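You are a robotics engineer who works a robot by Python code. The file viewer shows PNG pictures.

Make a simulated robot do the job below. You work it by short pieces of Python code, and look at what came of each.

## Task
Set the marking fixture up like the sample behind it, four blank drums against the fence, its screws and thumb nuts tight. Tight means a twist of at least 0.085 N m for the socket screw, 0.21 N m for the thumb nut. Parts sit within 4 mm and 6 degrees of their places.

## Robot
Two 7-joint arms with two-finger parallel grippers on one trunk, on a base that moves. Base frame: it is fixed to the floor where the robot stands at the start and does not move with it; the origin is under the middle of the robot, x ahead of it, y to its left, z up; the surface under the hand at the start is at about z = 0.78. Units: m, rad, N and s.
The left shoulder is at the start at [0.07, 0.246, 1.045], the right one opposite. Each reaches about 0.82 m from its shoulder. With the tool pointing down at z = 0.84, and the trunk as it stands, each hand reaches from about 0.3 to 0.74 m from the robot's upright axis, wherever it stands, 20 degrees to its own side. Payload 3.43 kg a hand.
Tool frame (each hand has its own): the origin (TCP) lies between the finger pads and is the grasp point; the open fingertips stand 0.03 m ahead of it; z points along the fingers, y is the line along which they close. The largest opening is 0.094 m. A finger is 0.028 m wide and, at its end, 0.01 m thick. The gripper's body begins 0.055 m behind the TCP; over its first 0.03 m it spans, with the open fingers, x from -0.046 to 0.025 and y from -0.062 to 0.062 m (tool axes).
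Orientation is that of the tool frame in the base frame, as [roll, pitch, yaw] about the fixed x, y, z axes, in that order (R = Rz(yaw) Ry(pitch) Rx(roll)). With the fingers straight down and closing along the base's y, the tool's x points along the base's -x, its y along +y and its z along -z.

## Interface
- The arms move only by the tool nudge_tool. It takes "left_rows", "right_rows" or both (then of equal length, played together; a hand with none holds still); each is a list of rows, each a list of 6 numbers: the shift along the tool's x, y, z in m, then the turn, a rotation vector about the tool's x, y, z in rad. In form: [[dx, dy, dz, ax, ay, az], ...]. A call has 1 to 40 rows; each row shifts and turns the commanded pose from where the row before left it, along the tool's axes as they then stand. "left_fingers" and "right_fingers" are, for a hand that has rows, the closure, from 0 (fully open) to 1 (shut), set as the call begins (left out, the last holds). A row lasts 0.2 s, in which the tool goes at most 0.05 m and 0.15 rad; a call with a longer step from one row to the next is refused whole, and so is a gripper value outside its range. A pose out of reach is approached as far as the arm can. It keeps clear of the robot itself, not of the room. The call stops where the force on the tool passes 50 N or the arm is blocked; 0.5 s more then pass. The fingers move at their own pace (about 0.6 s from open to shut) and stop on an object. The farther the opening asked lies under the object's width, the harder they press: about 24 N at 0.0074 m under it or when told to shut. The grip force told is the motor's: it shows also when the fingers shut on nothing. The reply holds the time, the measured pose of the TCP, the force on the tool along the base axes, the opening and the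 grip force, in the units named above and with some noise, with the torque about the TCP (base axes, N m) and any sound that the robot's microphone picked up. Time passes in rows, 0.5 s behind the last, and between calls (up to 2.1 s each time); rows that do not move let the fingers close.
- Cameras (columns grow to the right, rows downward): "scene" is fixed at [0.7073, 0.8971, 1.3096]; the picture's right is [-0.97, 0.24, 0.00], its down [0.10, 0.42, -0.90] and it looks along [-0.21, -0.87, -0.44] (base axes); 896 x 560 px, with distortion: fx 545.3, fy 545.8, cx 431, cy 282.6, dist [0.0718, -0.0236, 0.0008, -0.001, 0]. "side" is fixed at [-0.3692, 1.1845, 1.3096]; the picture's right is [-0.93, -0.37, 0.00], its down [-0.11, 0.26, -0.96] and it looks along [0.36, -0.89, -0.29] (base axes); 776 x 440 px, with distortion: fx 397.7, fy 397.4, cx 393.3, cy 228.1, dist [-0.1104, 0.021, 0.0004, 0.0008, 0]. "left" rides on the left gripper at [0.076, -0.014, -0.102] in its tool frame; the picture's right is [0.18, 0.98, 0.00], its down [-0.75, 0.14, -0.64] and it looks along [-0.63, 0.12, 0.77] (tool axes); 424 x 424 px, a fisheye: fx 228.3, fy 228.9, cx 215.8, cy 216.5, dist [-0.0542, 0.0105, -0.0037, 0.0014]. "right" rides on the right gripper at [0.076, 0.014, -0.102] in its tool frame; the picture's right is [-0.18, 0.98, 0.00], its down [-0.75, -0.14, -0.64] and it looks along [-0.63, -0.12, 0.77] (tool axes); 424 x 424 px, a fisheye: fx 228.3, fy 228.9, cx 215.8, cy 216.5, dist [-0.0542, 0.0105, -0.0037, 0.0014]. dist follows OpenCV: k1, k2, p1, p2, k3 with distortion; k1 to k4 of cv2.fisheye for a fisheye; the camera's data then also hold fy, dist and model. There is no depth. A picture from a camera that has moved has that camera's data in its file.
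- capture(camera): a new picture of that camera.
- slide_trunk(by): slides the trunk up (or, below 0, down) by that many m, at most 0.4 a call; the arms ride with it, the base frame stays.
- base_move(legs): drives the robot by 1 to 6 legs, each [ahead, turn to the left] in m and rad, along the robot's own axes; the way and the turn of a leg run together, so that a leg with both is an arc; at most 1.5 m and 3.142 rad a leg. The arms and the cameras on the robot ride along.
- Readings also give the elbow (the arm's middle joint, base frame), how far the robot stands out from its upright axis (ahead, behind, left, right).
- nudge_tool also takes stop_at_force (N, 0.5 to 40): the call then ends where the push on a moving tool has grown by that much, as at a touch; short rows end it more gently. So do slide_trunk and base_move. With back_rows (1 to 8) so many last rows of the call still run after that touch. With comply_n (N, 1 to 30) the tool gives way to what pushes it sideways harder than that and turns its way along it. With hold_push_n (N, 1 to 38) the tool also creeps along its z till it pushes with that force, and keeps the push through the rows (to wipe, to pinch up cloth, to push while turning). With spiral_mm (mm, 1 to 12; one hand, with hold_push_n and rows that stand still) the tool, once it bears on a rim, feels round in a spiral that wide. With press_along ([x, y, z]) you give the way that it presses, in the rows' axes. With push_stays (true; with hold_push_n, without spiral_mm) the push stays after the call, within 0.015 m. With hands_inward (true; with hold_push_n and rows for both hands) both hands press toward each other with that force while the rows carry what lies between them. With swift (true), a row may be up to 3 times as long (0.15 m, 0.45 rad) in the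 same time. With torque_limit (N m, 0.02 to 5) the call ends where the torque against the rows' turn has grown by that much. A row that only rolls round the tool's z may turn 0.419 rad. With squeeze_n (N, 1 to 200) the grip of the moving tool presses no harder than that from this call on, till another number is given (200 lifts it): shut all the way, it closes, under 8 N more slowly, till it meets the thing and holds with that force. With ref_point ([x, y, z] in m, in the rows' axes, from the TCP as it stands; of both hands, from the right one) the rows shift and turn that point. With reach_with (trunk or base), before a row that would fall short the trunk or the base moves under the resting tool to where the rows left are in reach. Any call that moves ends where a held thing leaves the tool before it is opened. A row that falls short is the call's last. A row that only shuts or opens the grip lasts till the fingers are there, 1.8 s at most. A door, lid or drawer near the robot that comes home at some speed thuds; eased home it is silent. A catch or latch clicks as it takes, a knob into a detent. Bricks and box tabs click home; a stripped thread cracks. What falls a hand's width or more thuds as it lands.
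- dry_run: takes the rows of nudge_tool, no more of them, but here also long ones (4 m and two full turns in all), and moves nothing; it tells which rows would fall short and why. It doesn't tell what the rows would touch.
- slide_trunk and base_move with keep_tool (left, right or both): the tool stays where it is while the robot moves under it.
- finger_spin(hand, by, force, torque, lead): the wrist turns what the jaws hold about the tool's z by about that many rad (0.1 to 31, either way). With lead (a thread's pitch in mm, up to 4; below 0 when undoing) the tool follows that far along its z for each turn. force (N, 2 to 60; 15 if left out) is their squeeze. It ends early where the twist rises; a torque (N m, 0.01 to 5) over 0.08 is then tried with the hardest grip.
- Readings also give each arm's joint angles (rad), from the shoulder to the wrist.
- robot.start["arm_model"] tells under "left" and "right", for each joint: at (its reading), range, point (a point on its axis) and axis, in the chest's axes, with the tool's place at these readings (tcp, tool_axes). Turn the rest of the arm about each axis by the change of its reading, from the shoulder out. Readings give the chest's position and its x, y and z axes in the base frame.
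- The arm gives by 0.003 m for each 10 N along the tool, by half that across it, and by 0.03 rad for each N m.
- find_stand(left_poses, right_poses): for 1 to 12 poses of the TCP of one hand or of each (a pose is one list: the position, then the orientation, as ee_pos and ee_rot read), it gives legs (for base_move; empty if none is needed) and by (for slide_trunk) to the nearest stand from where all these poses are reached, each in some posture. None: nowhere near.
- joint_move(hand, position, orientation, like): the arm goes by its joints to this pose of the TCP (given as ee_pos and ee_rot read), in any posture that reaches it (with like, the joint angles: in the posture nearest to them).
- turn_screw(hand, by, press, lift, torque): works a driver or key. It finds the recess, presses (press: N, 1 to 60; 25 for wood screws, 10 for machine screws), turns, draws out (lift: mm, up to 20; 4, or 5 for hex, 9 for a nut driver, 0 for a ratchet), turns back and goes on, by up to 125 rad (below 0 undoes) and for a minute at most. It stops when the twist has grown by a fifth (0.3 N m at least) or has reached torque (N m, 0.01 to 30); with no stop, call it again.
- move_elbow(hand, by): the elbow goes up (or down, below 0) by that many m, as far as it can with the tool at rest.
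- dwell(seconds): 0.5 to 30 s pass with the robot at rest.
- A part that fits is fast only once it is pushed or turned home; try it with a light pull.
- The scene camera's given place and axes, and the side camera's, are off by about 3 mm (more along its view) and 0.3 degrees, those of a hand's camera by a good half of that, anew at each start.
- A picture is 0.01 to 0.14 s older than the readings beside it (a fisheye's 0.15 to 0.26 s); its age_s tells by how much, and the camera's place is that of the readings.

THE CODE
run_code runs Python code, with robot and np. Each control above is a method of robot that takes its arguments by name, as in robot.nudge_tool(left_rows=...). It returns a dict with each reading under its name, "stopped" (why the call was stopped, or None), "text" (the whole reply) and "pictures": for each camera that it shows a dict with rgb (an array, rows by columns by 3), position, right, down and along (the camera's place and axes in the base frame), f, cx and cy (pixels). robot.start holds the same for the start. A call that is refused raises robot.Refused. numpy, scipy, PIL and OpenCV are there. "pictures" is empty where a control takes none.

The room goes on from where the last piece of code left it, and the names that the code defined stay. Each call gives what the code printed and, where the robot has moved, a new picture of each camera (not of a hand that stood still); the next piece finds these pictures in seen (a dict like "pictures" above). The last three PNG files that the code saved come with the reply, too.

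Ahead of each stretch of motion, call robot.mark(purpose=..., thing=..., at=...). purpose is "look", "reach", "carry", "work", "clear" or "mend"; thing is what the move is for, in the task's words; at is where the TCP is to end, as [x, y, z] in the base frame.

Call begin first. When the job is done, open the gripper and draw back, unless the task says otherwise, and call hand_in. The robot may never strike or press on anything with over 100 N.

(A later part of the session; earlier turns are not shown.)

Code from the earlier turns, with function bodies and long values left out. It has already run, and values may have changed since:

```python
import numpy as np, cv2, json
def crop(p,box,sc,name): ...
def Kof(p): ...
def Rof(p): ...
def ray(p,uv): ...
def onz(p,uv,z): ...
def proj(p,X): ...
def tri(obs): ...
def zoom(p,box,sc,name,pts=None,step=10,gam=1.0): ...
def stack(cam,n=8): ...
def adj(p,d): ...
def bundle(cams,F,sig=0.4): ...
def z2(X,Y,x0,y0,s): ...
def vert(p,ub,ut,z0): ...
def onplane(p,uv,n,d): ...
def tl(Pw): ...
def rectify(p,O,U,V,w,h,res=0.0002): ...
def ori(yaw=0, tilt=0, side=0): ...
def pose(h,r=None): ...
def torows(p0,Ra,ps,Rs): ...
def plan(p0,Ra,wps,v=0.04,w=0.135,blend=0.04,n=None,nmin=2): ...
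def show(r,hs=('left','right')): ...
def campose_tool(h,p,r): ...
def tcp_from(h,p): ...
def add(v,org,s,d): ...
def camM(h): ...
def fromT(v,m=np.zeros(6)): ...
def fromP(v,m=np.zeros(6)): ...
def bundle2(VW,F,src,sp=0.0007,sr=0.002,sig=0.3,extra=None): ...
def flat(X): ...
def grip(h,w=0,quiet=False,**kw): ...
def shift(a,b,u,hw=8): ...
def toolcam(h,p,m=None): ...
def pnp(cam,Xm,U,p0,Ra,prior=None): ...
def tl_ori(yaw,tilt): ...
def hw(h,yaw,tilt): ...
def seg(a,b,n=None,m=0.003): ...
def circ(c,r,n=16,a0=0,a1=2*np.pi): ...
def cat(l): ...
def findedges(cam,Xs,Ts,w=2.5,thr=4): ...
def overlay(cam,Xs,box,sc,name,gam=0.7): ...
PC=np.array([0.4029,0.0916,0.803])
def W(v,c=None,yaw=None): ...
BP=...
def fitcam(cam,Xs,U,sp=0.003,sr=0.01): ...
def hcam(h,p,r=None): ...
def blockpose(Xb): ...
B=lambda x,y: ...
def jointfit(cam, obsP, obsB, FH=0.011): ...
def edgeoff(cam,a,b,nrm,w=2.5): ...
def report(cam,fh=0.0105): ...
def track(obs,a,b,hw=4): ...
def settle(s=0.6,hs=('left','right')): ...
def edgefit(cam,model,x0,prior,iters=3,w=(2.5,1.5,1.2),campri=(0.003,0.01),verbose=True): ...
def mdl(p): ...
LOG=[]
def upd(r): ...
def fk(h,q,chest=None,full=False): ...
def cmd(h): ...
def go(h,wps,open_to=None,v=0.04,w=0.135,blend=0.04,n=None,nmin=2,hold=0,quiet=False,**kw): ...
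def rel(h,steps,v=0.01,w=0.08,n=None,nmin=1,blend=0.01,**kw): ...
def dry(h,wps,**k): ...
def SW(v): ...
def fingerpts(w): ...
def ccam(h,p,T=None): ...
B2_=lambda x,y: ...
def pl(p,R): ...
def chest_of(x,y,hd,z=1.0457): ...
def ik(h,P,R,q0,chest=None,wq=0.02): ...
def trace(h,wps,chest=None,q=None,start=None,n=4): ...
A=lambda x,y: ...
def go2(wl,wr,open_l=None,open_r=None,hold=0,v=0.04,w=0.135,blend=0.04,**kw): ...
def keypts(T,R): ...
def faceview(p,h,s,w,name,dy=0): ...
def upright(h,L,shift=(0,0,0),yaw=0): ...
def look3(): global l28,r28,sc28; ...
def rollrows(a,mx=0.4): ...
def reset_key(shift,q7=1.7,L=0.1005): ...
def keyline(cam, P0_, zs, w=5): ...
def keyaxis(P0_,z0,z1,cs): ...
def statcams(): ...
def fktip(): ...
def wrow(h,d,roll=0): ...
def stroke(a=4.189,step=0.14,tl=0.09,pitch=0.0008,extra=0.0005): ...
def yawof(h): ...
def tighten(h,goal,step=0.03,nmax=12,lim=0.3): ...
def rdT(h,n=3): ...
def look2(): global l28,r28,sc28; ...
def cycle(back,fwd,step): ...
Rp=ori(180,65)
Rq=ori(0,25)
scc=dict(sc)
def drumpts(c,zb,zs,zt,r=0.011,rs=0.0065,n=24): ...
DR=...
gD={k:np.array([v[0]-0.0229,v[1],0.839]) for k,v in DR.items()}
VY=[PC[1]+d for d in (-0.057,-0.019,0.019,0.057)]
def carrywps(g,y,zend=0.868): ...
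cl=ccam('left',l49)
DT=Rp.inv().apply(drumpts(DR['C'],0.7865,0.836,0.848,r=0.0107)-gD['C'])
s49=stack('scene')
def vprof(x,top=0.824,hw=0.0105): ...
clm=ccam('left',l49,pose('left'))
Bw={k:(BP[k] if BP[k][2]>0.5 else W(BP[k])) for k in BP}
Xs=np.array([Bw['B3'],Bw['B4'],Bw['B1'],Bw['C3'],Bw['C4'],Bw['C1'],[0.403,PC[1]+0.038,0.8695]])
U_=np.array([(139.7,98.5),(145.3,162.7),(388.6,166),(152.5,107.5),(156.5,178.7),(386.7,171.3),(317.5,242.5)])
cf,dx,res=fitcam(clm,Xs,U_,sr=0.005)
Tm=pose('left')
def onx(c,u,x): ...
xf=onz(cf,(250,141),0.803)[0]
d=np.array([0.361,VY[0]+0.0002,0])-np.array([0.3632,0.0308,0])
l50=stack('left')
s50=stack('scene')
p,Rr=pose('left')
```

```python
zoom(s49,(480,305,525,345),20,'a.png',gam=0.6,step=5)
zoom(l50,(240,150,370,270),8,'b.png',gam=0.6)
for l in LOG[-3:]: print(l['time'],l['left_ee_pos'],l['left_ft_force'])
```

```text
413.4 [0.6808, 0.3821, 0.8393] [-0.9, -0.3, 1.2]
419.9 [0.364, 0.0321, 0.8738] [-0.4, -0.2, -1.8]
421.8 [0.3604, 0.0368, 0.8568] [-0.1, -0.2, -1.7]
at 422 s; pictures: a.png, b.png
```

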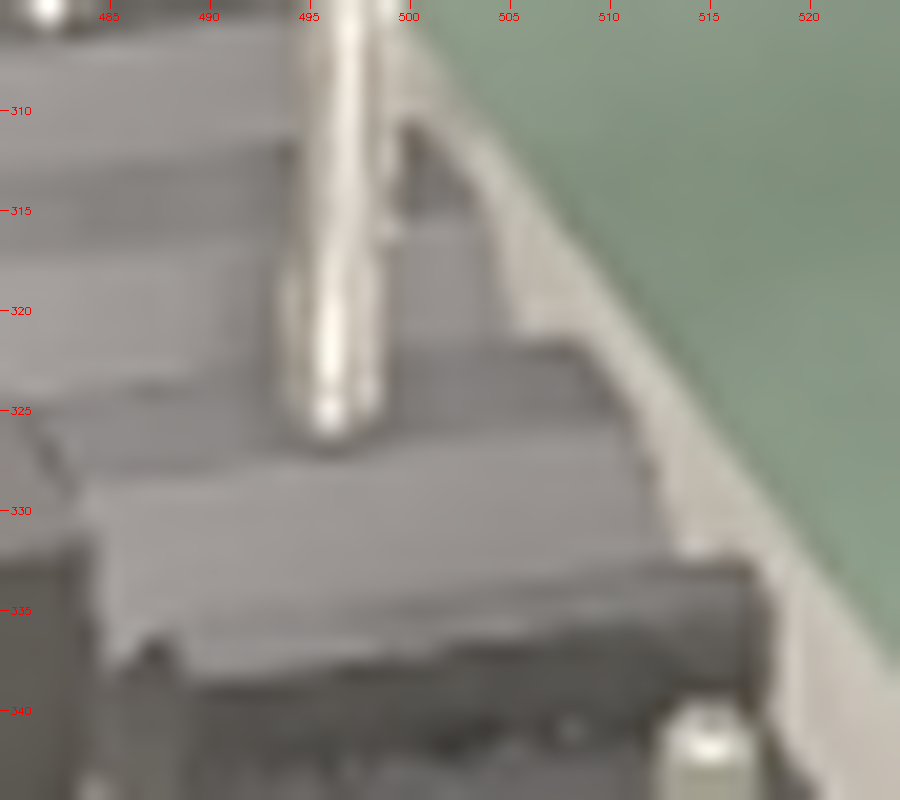

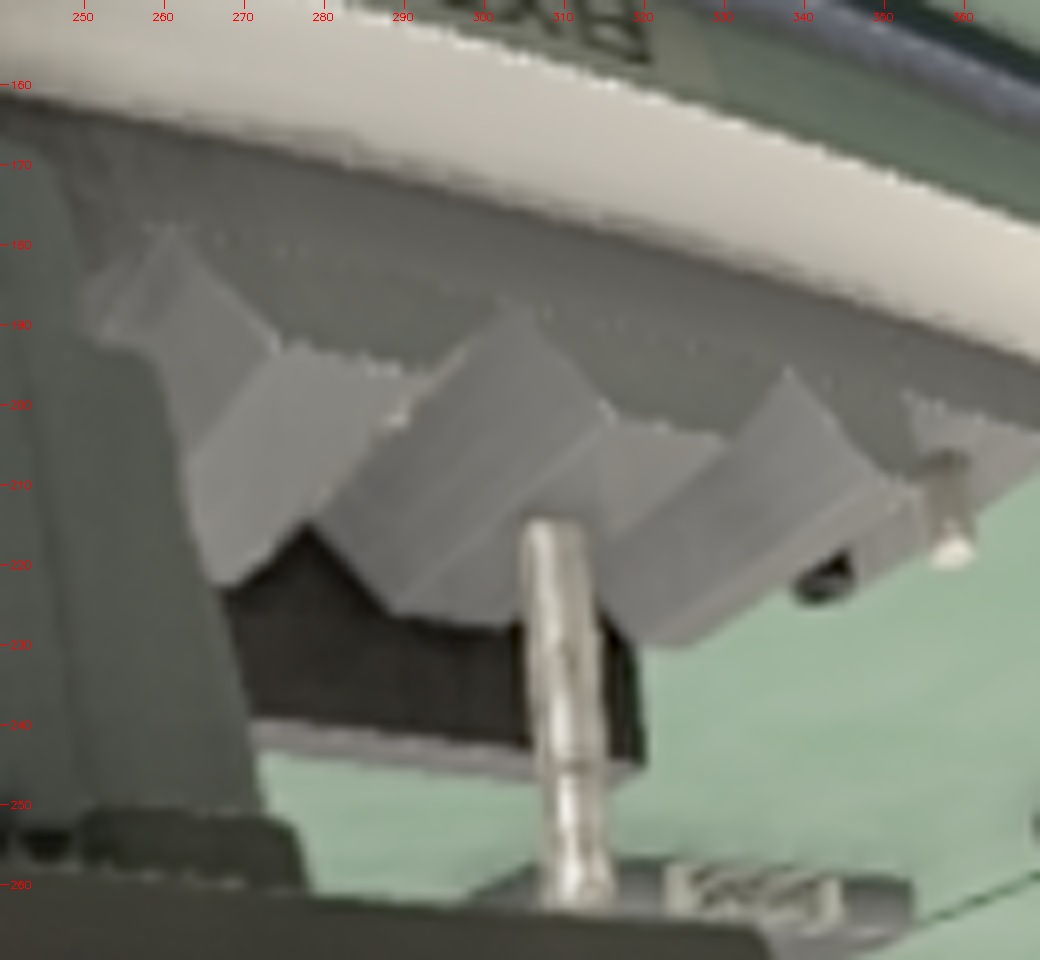

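```python
for us,ul in [((508.6,321.5),(321,182.6)),((511.6,325.6),(334,186.5)),((500.3,310.3),(281,172.5)),((503.8,315.2),(297.5,177))]: print(tri([(scc,us),(cf,ul)]))
zoom(l50,(110,90,400,200),4,'a.png',gam=0.6)
```

```text
(array([0.3768, 0.1225, 0.8262]), [array([-0.,  0.]), array([ 0., -0.])])
(array([0.377 , 0.1372, 0.8264]), [array([0., 0.]), array([-0.,  0.])])
(array([0.3769, 0.0832, 0.8269]), [array([0.3, 0.2]), array([-0.6,  0.5])])
(array([0.377 , 0.0992, 0.8262]), [array([-0.1, -0.1]), array([ 0.3, -0.3])])
at 422 s; pictures: a.png
```

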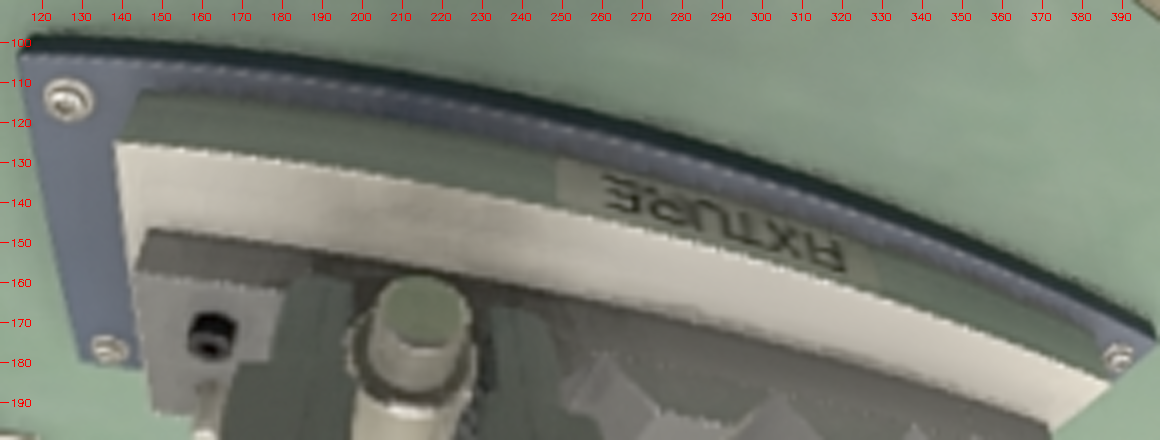

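```python
clm=ccam('left',l50,pose('left'))
Xs=np.array([Bw['B3'],Bw['B4'],Bw['B1'],Bw['C3'],Bw['C1'],[0.3768,0.1225,0.8263],[0.377,0.1372,0.8263],[0.377,0.0838,0.8263]])
U_=np.array([(126.2,114.3),(136.2,176.6),(389.3,178.7),(138.2,124.6),(387,184.6),(316,201.7),(330.3,204),(275,192.3)])
cf2,dx,res=fitcam(clm,Xs,U_,sr=0.005);print(dx,res)
print('tcp by camera',np.array(cf2['position'])-np.array(clm['position'])+pose('left')[0])
tcl=toolcam('left',l50)
# stub end centre and far end of the drum in world
for u in [(215,167),]:
    print([onx(cf2,u,x) for x in (0.348,0.350,0.352)])
print('far end top',[onx(cf2,(204.5,224),x) for x in (0.412,0.415,0.418)])
print('scene far end top',[tri([(scc,us),(cf2,(204.5,224))]) for us in [(472.5,291.5)]])
```

```text
[-0.0005 -0.0006 -0.0007  0.0017  0.0004 -0.0028] [-0.6  0.   0.  -0.1 -0.4  0.1  0.5  0.3  0.1  0.8  0.9 -0.9  0.2  0.1 -0.8 -0.3]
tcp by camera [0.3599 0.0362 0.8561]
[array([0.348 , 0.0346, 0.8362]), array([0.35  , 0.0349, 0.8347]), array([0.352 , 0.0351, 0.8331])]
far end top [array([0.412 , 0.0379, 0.8447]), array([0.415 , 0.0382, 0.8434]), array([0.418 , 0.0384, 0.8421])]
scene far end top [(array([0.4149, 0.037 , 0.8452]), [array([0.5, 0.9]), array([-1.6,  1.8])])]
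at 422 s; pictures: none, as the robot has not moved
```

```python
r=rel('left',[([0.001,-0.0022,-0.0032],0)],v=0.002,hold=2)
```

```text
left p [0.3614 0.0359 0.8563] z [ 0.422  0.004 -0.906] x [-0.906 -0.007 -0.422] F [-0.9, 4.5, 3.9] T [0.13, 0.02, 0.04] w 0.0212 g 23.8 q [2.47, -0.012, 1.016, 2.162, -1.236, -0.915, 2.059]
t 423.3 stopped None ["left joints allow a turn about the tool's z of: [5.236, -1.222]"]
at 423 s; pictures: scene, side
```

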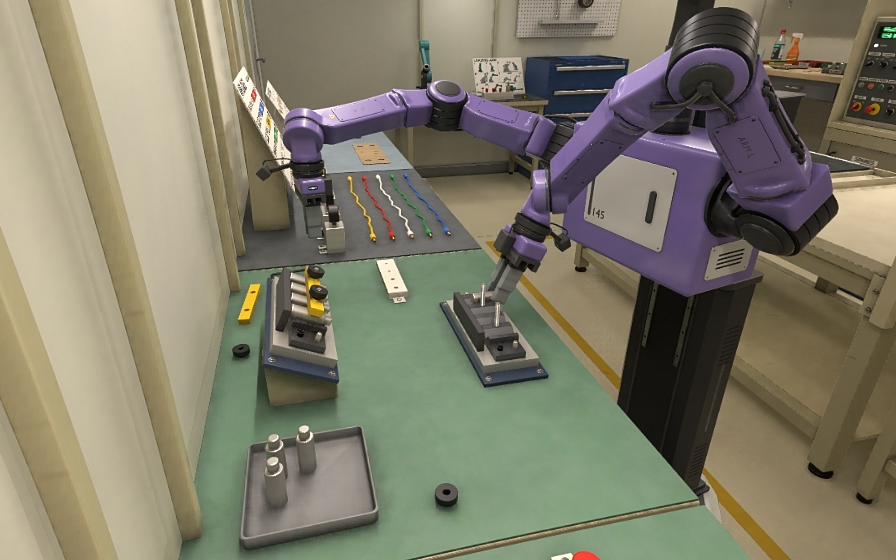

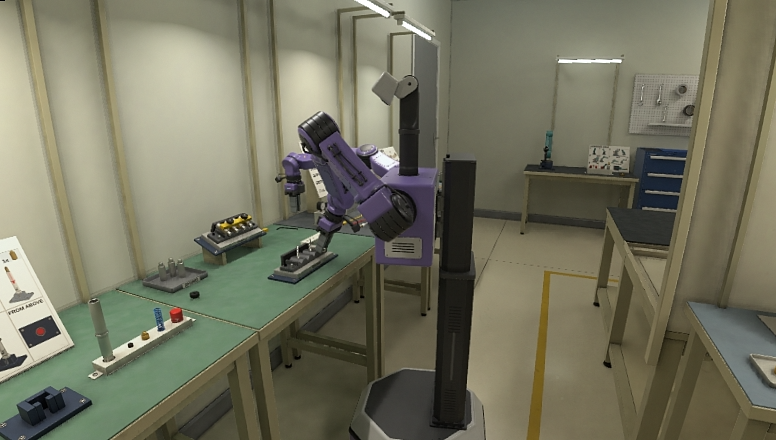

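```python
robot.mark(purpose='clear',thing='first drum',at=[0.35,0.04,0.92])
r=grip('left',0.034)
l51=stack('left');zoom(l51,(150,110,280,240),7,'a.png',pts=proj(toolcam('left',l51),DT),gam=0.6)
s51=stack('scene');scc['rgb']=s51['rgb'];p,Rr=pose('left');zoom(scc,(440,260,550,370),8,'c.png',pts=proj(scc,p+Rr.apply(DT)),gam=0.7)
```

```text
left p [0.3616 0.0358 0.8561] z [ 0.422  0.006 -0.906] x [-0.906 -0.007 -0.422] F [0.6, 0.3, 0.1] T [0.01, -0.02, 0.01] w 0.034 g 0.2 q [2.471, -0.012, 1.016, 2.164, -1.234, -0.915, 2.059]
t 424.8 stopped None ["left joints allow a turn about the tool's z of: [5.236, -1.222]"]
at 425 s; pictures: scene, left, side, a.png, c.png
```

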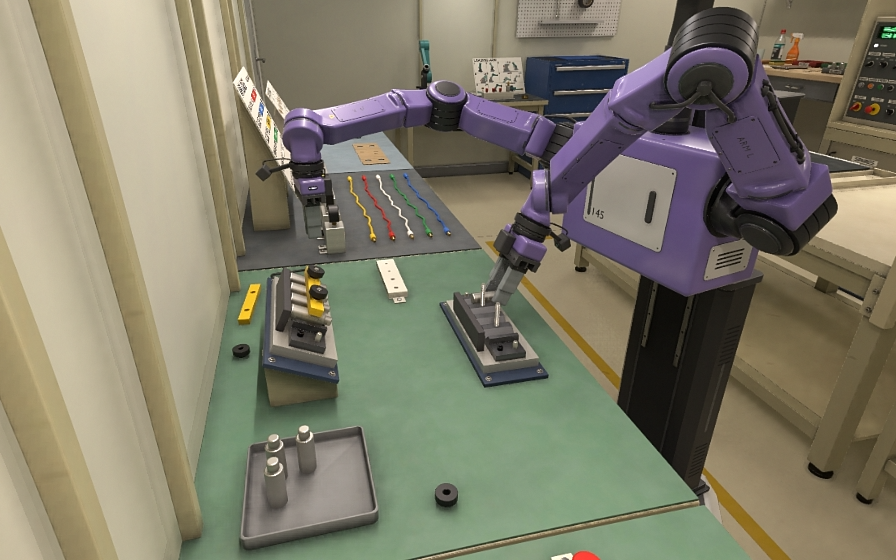

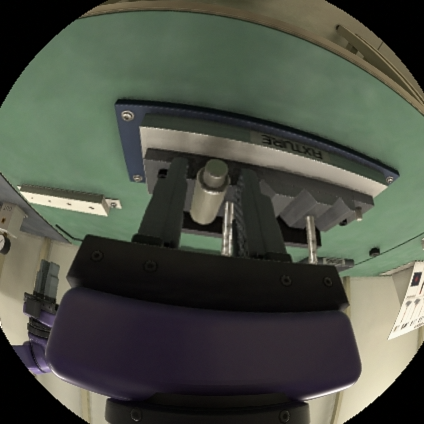

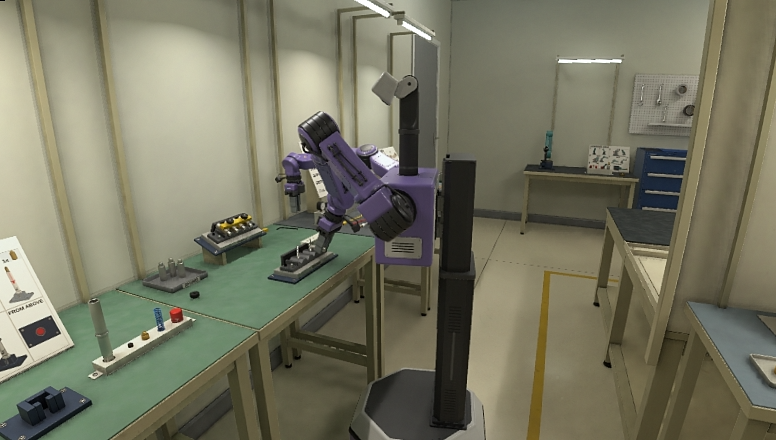

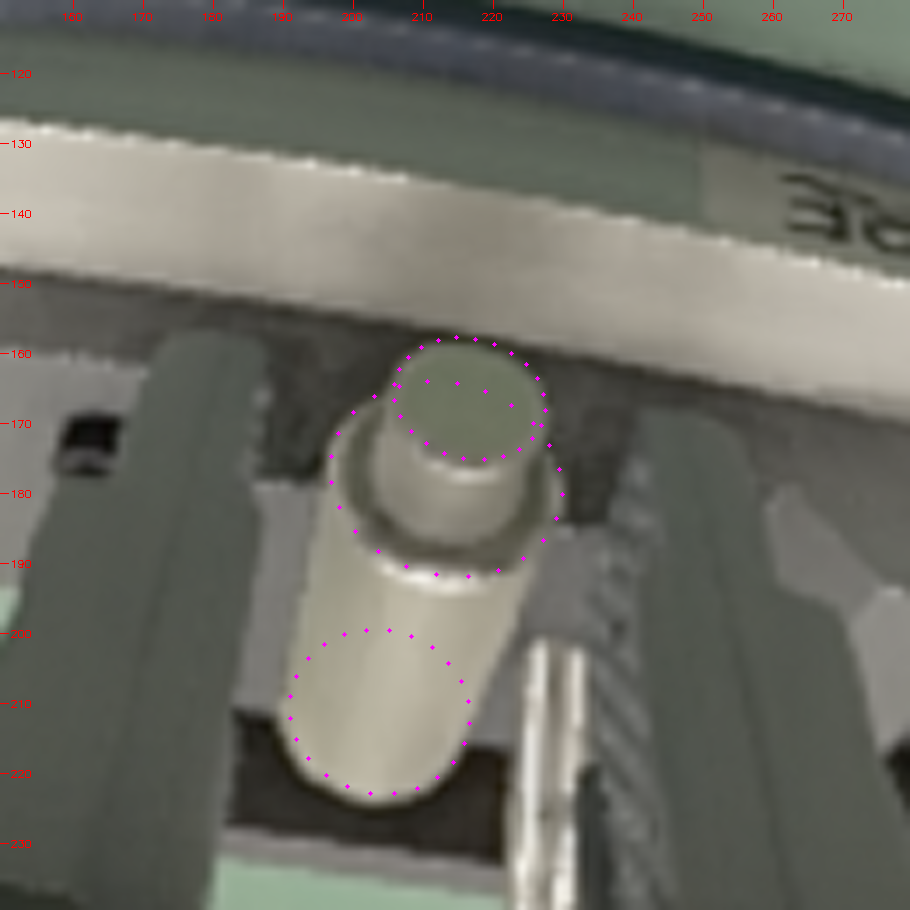

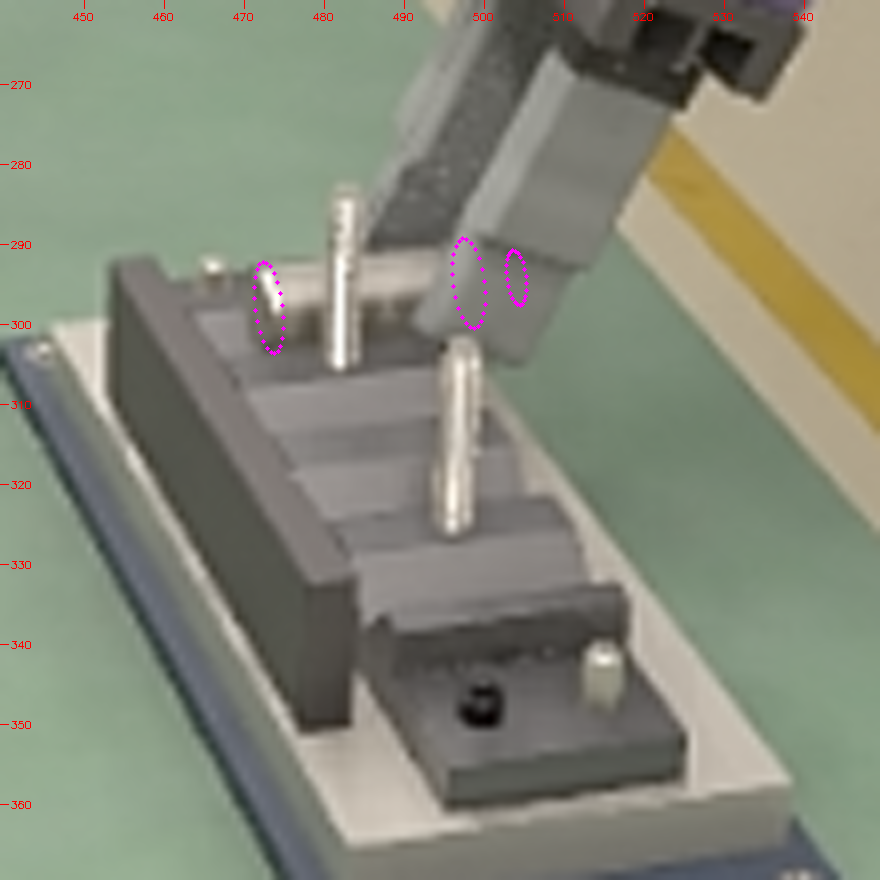

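```python
def backwps(p,g,back=0.045):
    pre=g-Rp.apply([0,0,back])+[0,0,0.003]
    return [(p+[-0.014,0,0.045],Rq),(np.array([0.375,p[1]+0.03,0.94]),ori(-15,27)),(np.array([0.45,0.14+p[1]/2,0.96]),ori(-60,35)),(np.array([0.57,0.32,0.94]),ori(-130,52)),(pre,Rp)]
robot.mark(purpose='reach',thing='second drum',at=gD['A'].tolist())
r=go('left',backwps(cmd('left')[0],gD['A']),hold=2)
def seedrum(k,name='a.png'):
    global l52,cl
    l52=stack('left');cl=ccam('left',l52);u=proj(cl,[*DR[k],0.83]).astype(int)
    zoom(l52,(u[0]-45,u[1]-45,u[0]+45,u[1]+45),9,name,pts=proj(cl,drumpts(DR[k],0.7865,0.836,0.848,r=0.0107)),step=5)
    print('top predicted',proj(cl,[*DR[k],0.848]),'cmd',cmd('left')[0])
seedrum('A')
```

```text
left p [0.6671 0.3422 0.8643] z [ 0.908  0.003 -0.419] x [ 0.419 -0.004  0.908] F [-0.5, 0.8, 0.4] T [-0.03, 0.02, 0.0] w 0.034 g 0.1 q [1.871, 0.593, 0.836, 1.485, -2.756, -0.503, -1.145]
t 430.7 stopped None ["left joints allow a turn about the tool's z of: [2.094, -5.411]"]
top predicted [215.8896 142.2493] cmd [0.6683 0.3419 0.861 ]
at 431 s; pictures: scene, left, side, a.png
```

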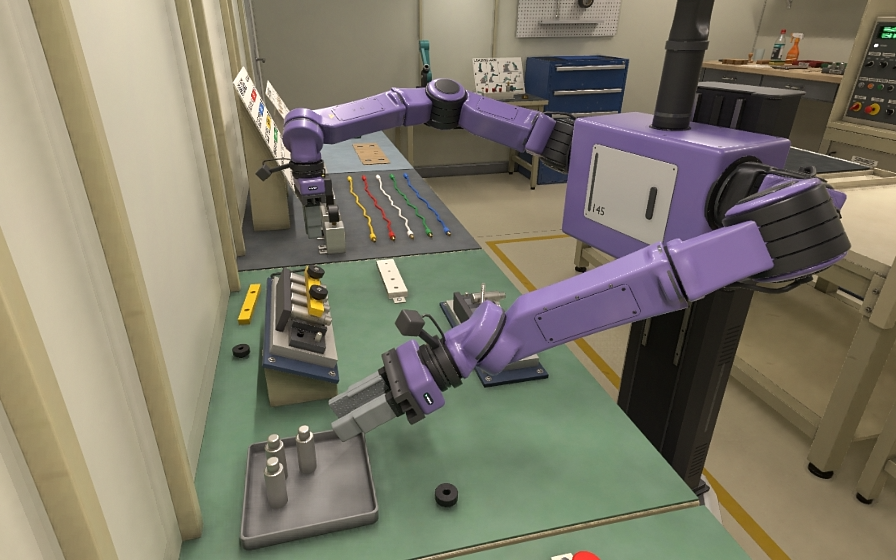

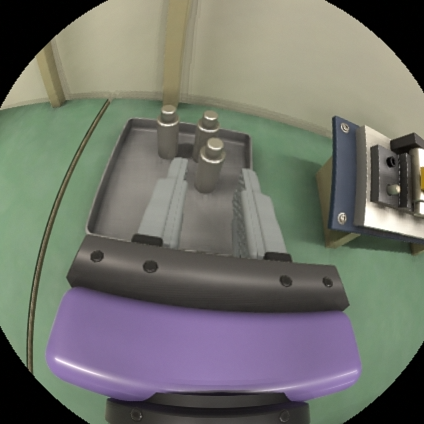

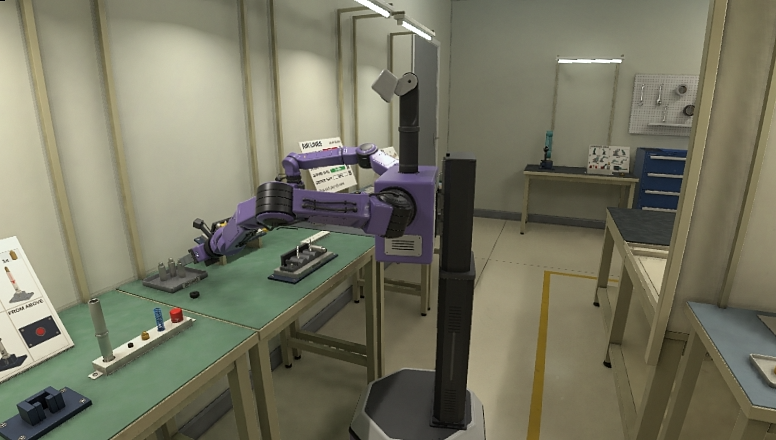

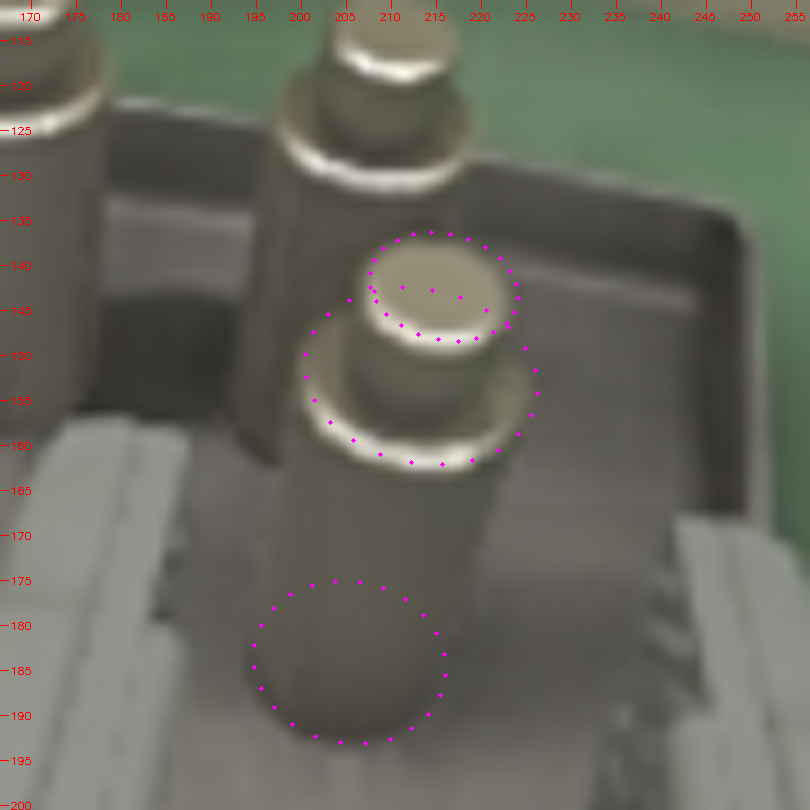

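```python
def pickplace(k,i,corr,word):
    g=gD[k]+corr;y=0.0360+0.038*i
    r=go('left',[(g,Rp)],v=0.014,hold=1)
    r=grip('left',0)
    assert 0.019<r['left_width']<0.023
    robot.mark(purpose='carry',thing=word+' drum into its V',at=[0.362,y,0.856])
    w=carrywps(g,y,0.874);w[-1]=(np.array([0.362,y,0.874]),Rq)
    r=go('left',w,hold=2)
    return y
def lower(y):
    p,Rr=cmd('left');m=pose('left')[0];d=np.array([0.362,y,0])-[m[0],m[1],0];dz=0.8563-m[2]
    return go('left',[(p+d+[0,0,dz*0.55],Rr),(p+d+[0,0,dz-0.005],Rr)],v=0.005,stop_at_force=3,blend=0.004)
def seeplace():
    global l53,s53
    l53=stack('left');zoom(l53,(130,110,300,260),6,'a.png',pts=proj(toolcam('left',l53),DT),gam=0.6)
    s53=stack('scene');scc['rgb']=s53['rgb'];p,Rr=pose('left');zoom(scc,(440,260,550,370),8,'c.png',pts=proj(scc,p+Rr.apply(DT)),gam=0.7)
y=pickplace('A',1,np.array([0.001,0.0003,-0.002]),'second')
r=lower(y);seeplace()
```

```text
left p [0.7094 0.3407 0.8392] z [ 0.907 -0.002 -0.42 ] x [ 0.42  -0.003  0.907] F [0.4, -0.5, 0.3] T [-0.01, 0.05, -0.01] w 0.034 g 0.1 q [1.752, 0.452, 0.853, 1.218, -2.789, -0.387, -1.143]
t 432.3 stopped None ["left joints allow a turn about the tool's z of: [1.92, -5.585]"]
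left p [0.7094 0.3409 0.8394] z [ 0.907  0.    -0.42 ] x [ 0.42  -0.003  0.907] F [-0.6, 0.0, 1.0] T [-0.01, -0.01, 0.01] w 0.0214 g 24.4 q [1.752, 0.452, 0.855, 1.218, -2.789, -0.386, -1.143]
t 432.9 stopped None ["left joints allow a turn about the tool's z of: [1.92, -5.585]"]
left p [0.3602 0.0753 0.8773] z [ 0.418  0.003 -0.909] x [-0.909  0.001 -0.418] F [0.2, -0.6, -1.2] T [0.03, 0.01, 0.01] w 0.0214 g 23.4 q [2.635, 0.038, 0.904, 2.251, -1.176, -0.742, 1.89]
t 439.2 stopped None ["left joints allow a turn about the tool's z of: [5.061, -1.571]"]
left p [0.3627 0.0731 0.8593] z [ 0.427  0.002 -0.904] x [-0.904 -0.001 -0.427] F [1.3, 1.3, 0.1] T [0.0, 0.02, 0.02] w 0.0214 g 23.9 q [2.606, -0.023, 0.878, 2.241, -1.272, -0.698, 1.972]
t 441.1 stopped stopped in row 7 (left hand): the force on the tool changed by as much as was asked; the commanded pose now lies on the row's line, as far along as the tool got ["left joints allow a turn about the tool's z of: [5.061, -1.396]", "stopped in row 7 (left hand): the force on the tool changed by as much as was asked; the commanded pose now lies on the row's line, as far along as the tool got"]
at 441 s; pictures: scene, left, side, a.png, c.png
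```

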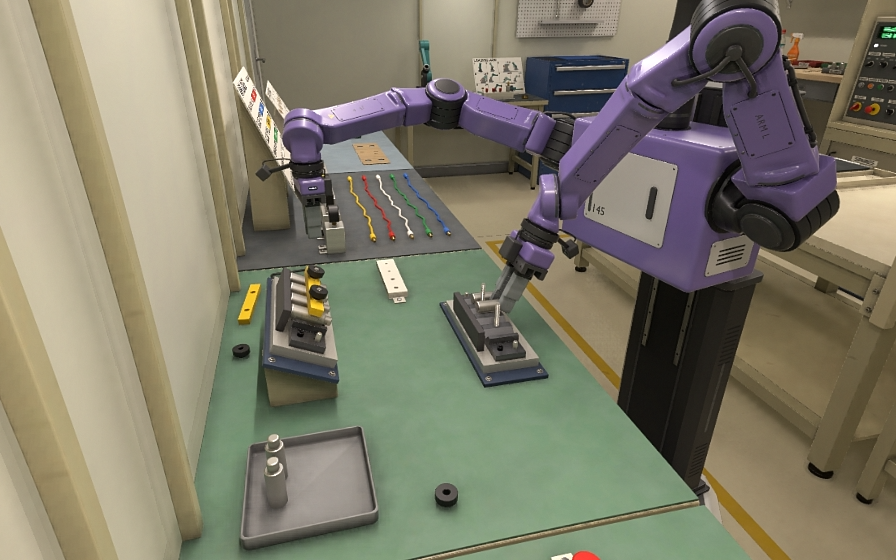

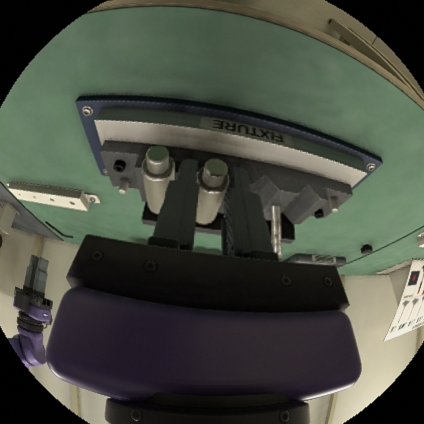

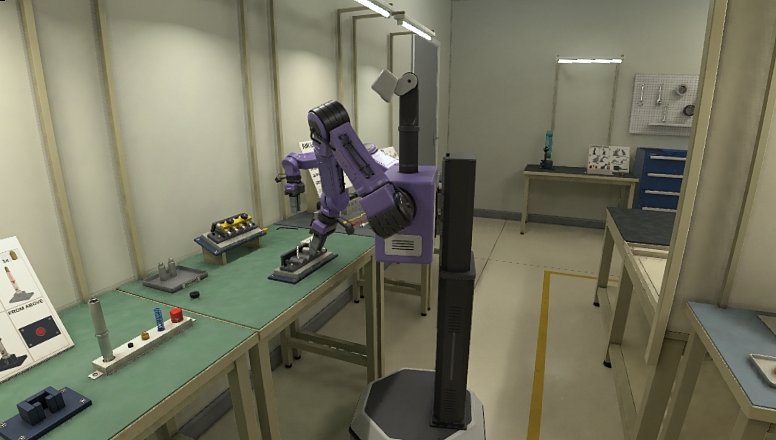

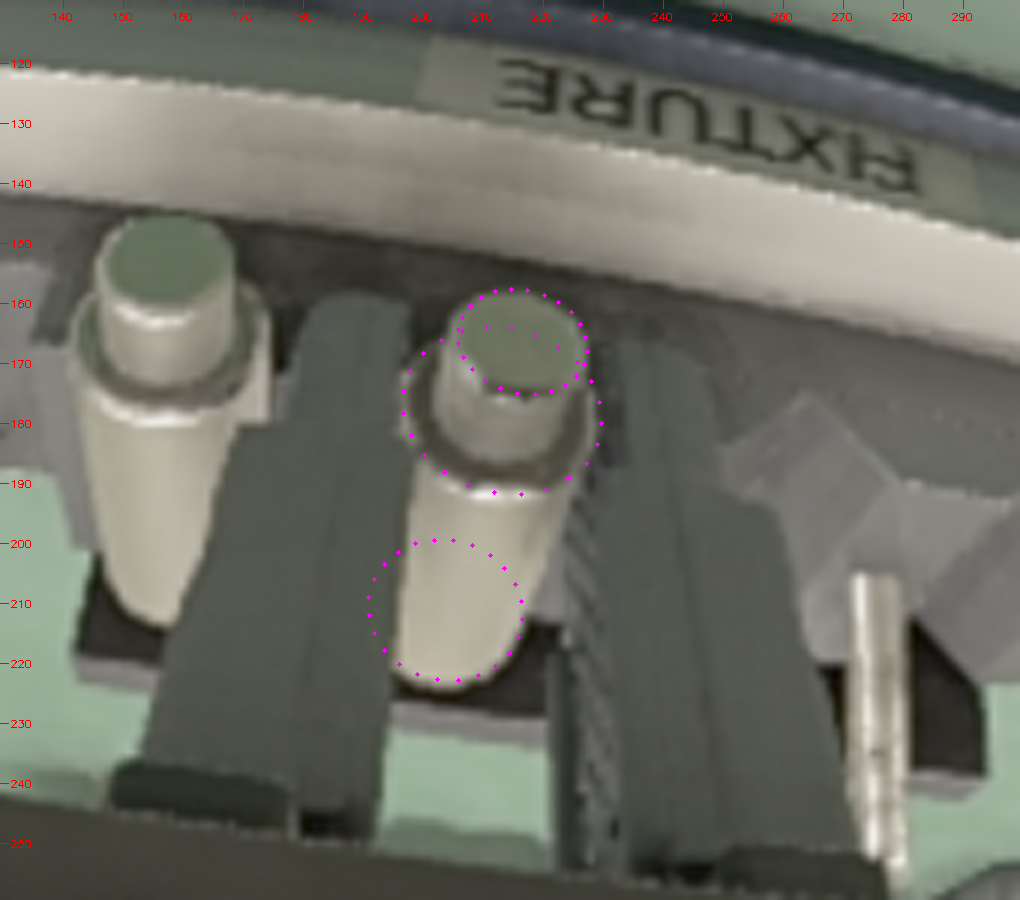

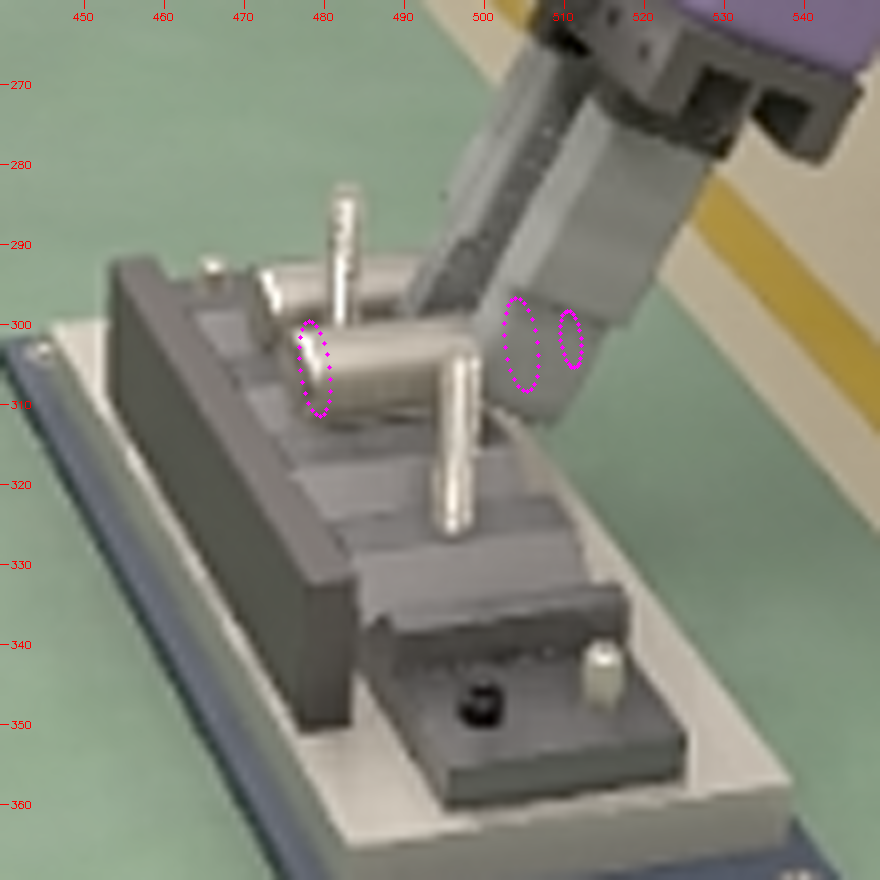

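```python
robot.mark(purpose='clear',thing='second drum',at=[0.35,0.075,0.92])
r=grip('left',0.029)
seeplace();import shutil;shutil.copy('a.png','b.png')
robot.mark(purpose='reach',thing='third drum',at=gD['B'].tolist())
r=go('left',backwps(cmd('left')[0],gD['B']),hold=2)
seedrum('B')
```

```text
left p [0.3635 0.0712 0.8594] z [ 0.427  0.004 -0.904] x [-0.904 -0.001 -0.427] F [-1.1, 3.0, 2.1] T [0.04, -0.01, 0.0] w 0.0286 g 0.1 q [2.608, -0.024, 0.88, 2.239, -1.269, -0.702, 1.974]
t 441.8 stopped None ["left joints allow a turn about the tool's z of: [5.061, -1.396]"]
left p [0.7058 0.3522 0.8556] z [ 0.905 -0.002 -0.426] x [0.426 0.003 0.905] F [0.4, 0.5, 0.0] T [-0.01, 0.01, -0.01] w 0.0293 g 0.0 q [1.815, 0.469, 0.805, 1.25, -2.763, -0.353, -1.145]
t 447.9 stopped None ["left joints allow a turn about the tool's z of: [2.094, -5.585]"]
top predicted [215.8896 142.2493] cmd [0.7038 0.3493 0.861 ]
at 448 s; pictures: scene, left, side, c.png, b.png, a.png
```

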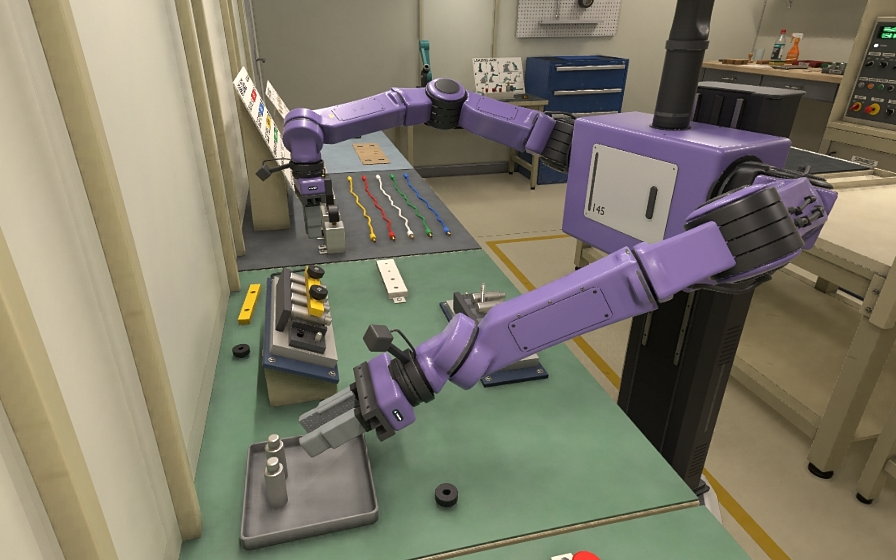

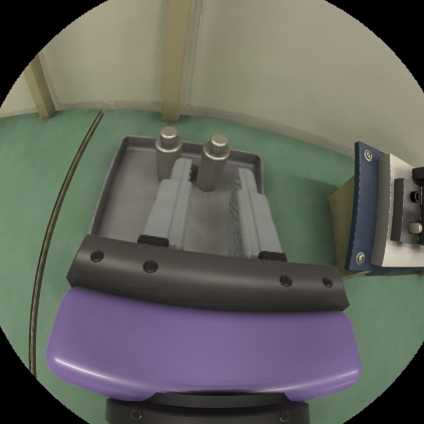

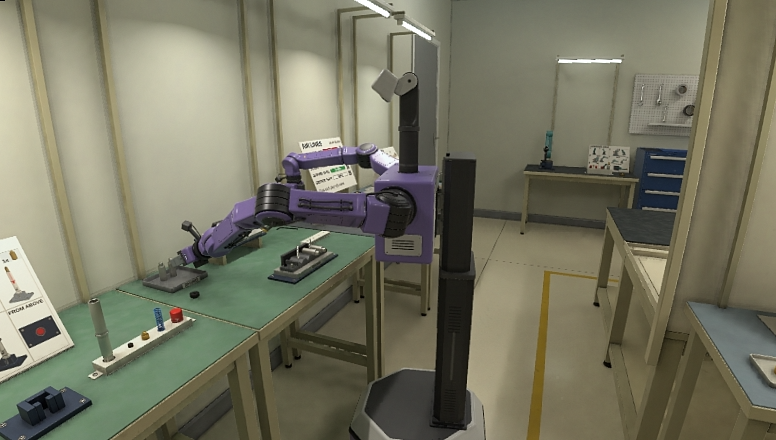

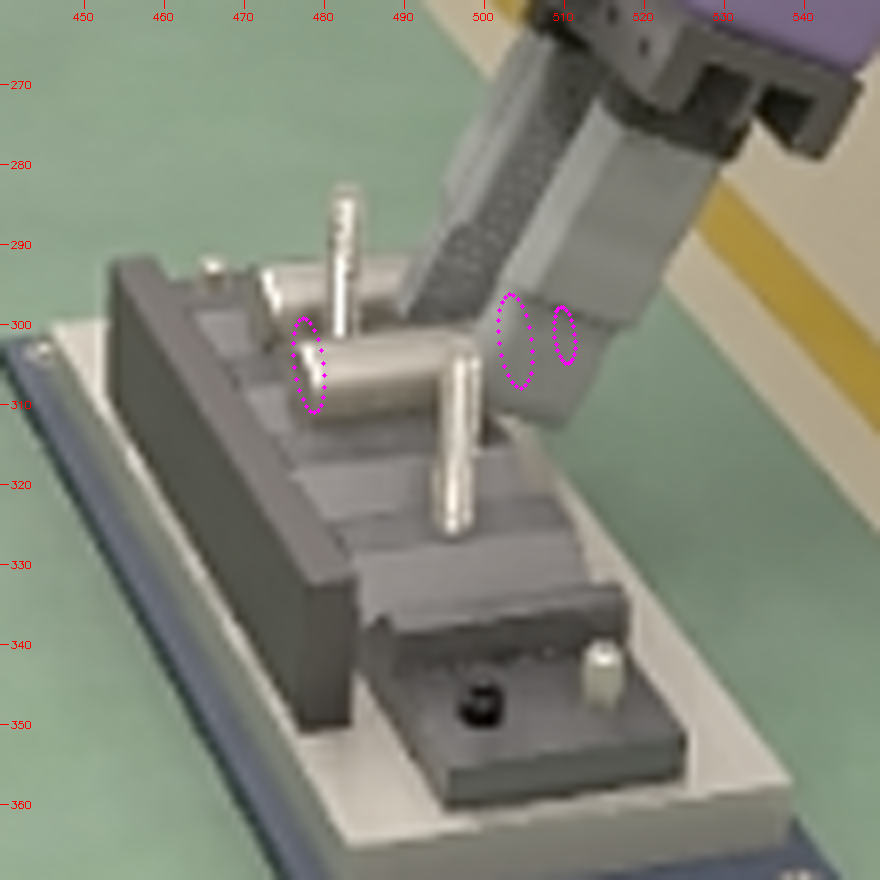

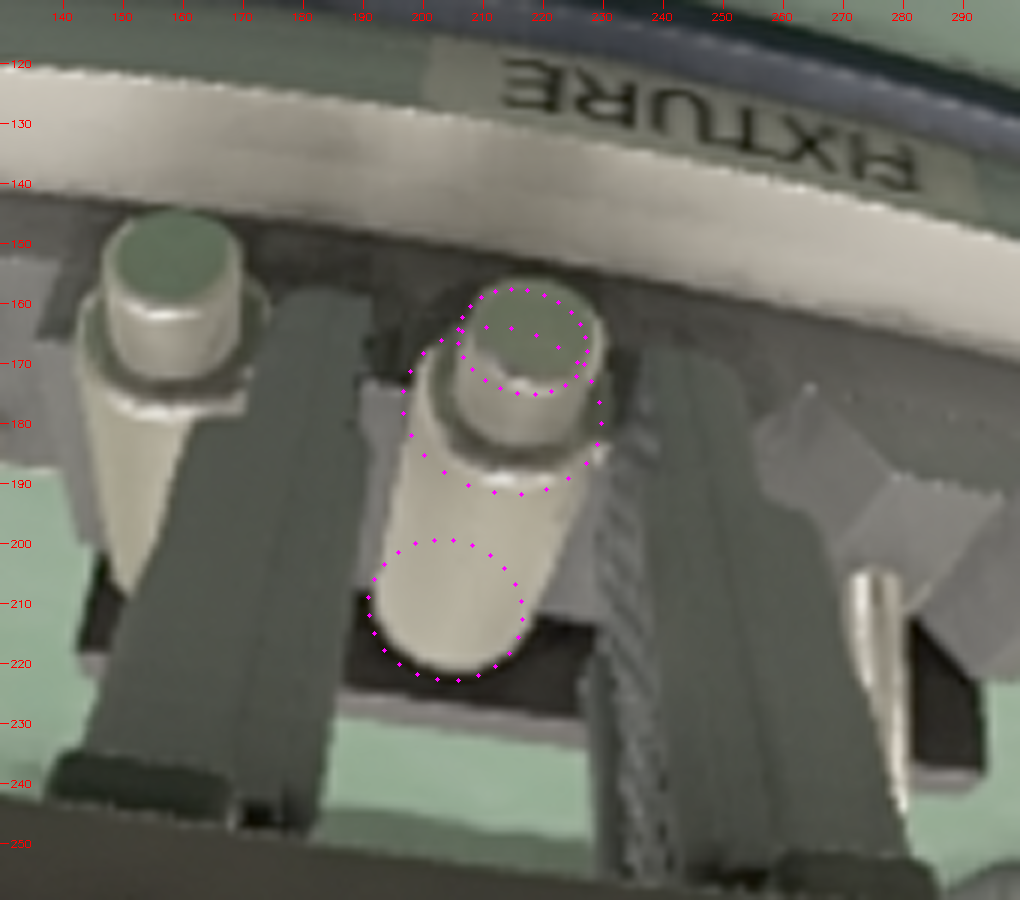

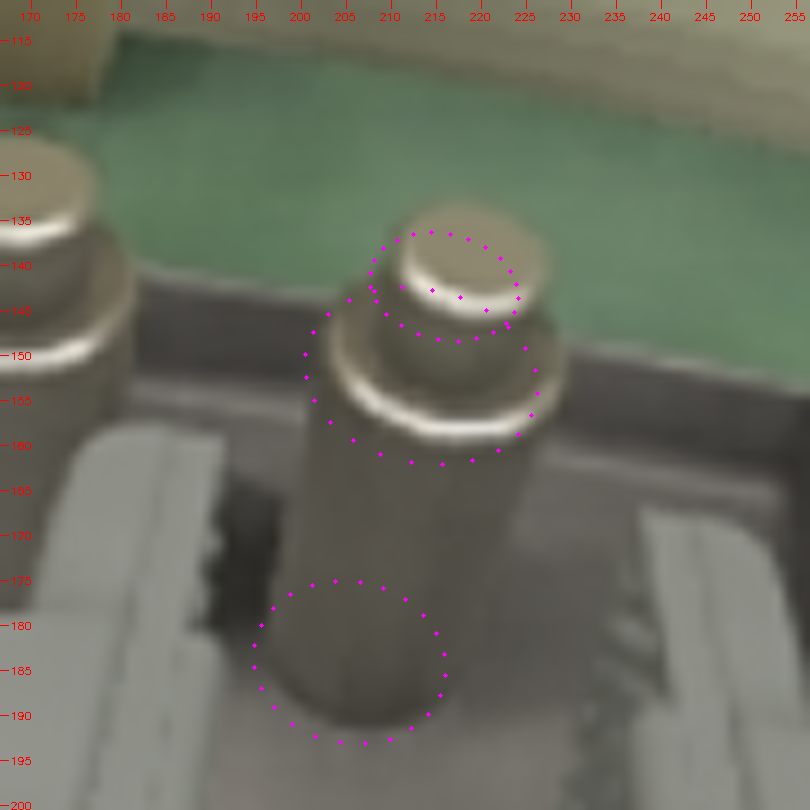

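```python
def drumcorr(k,u):
    clm=ccam('left',l52,pose('left'));X=onz(clm,u,0.848);print('top by camera',X,'stored',DR[k])
    m=pose('left')[0];c=cmd('left')[0];corr=(c-m)+np.r_[X[:2]-DR[k],0]*[0.5,1,0];print('corr',corr);return corr
corr=drumcorr('B',(219,139.3))
```

```text
top by camera [0.7677 0.3506 0.848 ] stored [0.7675 0.3493]
corr [-0.0019 -0.0016  0.0054]
at 448 s; pictures: none, as the robot has not moved
```

```python
def drumcorr(k,u):
    m=pose('left')[0];c=cmd('left')[0];dz=(c-m)[2]
    X=onz(cl,u,0.848+dz);corr=np.r_[X[:2]-DR[k],dz];print('corr',corr,'by readings',c-m);return corr
corr=drumcorr('B',(219,139.3))
assert np.abs(corr).max()<0.007
y=pickplace('B',2,corr,'third')
r=lower(y);seeplace()
```

```text
corr [-0.0015 -0.0016  0.0054] by readings [-0.002  -0.0029  0.0054]
left p [0.7435 0.3483 0.84  ] z [ 0.905 -0.005 -0.426] x [0.426 0.003 0.905] F [0.4, 0.4, 0.3] T [-0.01, 0.01, 0.01] w 0.0293 g 0.0 q [1.688, 0.344, 0.86, 0.97, -2.634, -0.237, -1.342]
t 449.5 stopped None ["left joints allow a turn about the tool's z of: [2.094, -5.76]"]
left p [0.7437 0.3485 0.84  ] z [ 0.905 -0.005 -0.426] x [0.426 0.003 0.905] F [0.5, 0.2, 1.3] T [-0.01, -0.02, 0.02] w 0.0213 g 24.5 q [1.688, 0.344, 0.86, 0.969, -2.634, -0.237, -1.34]
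t 450.0 stopped None ["left joints allow a turn about the tool's z of: [2.094, -5.76]"]
left p [0.3598 0.113  0.8726] z [ 0.418 -0.001 -0.909] x [-0.909 -0.001 -0.418] F [-1.5, 0.7, -1.3] T [0.03, 0.05, -0.01] w 0.0215 g 23.6 q [2.569, 0.201, 0.848, 2.327, -1.316, -0.796, 1.904]
t 456.3 stopped None ["left joints allow a turn about the tool's z of: [5.061, -1.745]"]
left p [0.3648 0.1121 0.8578] z [ 0.416 -0.001 -0.909] x [-0.909 -0.001 -0.416] F [-0.5, -1.2, -1.9] T [-0.01, 0.07, 0.0] w 0.0215 g 23.9 q [2.546, 0.164, 0.826, 2.314, -1.372, -0.768, 1.943]
t 458.1 stopped stopped in row 7 (left hand): the force on the tool changed by as much as was asked; the commanded pose now lies on the row's line, as far along as the tool got ["left joints allow a turn about the tool's z of: [5.061, -1.92]", "stopped in row 7 (left hand): the force on the tool changed by as much as was asked; the commanded pose now lies on the row's line, as far along as the tool got"]
at 458 s; pictures: scene, left, side, a.png, c.png
```

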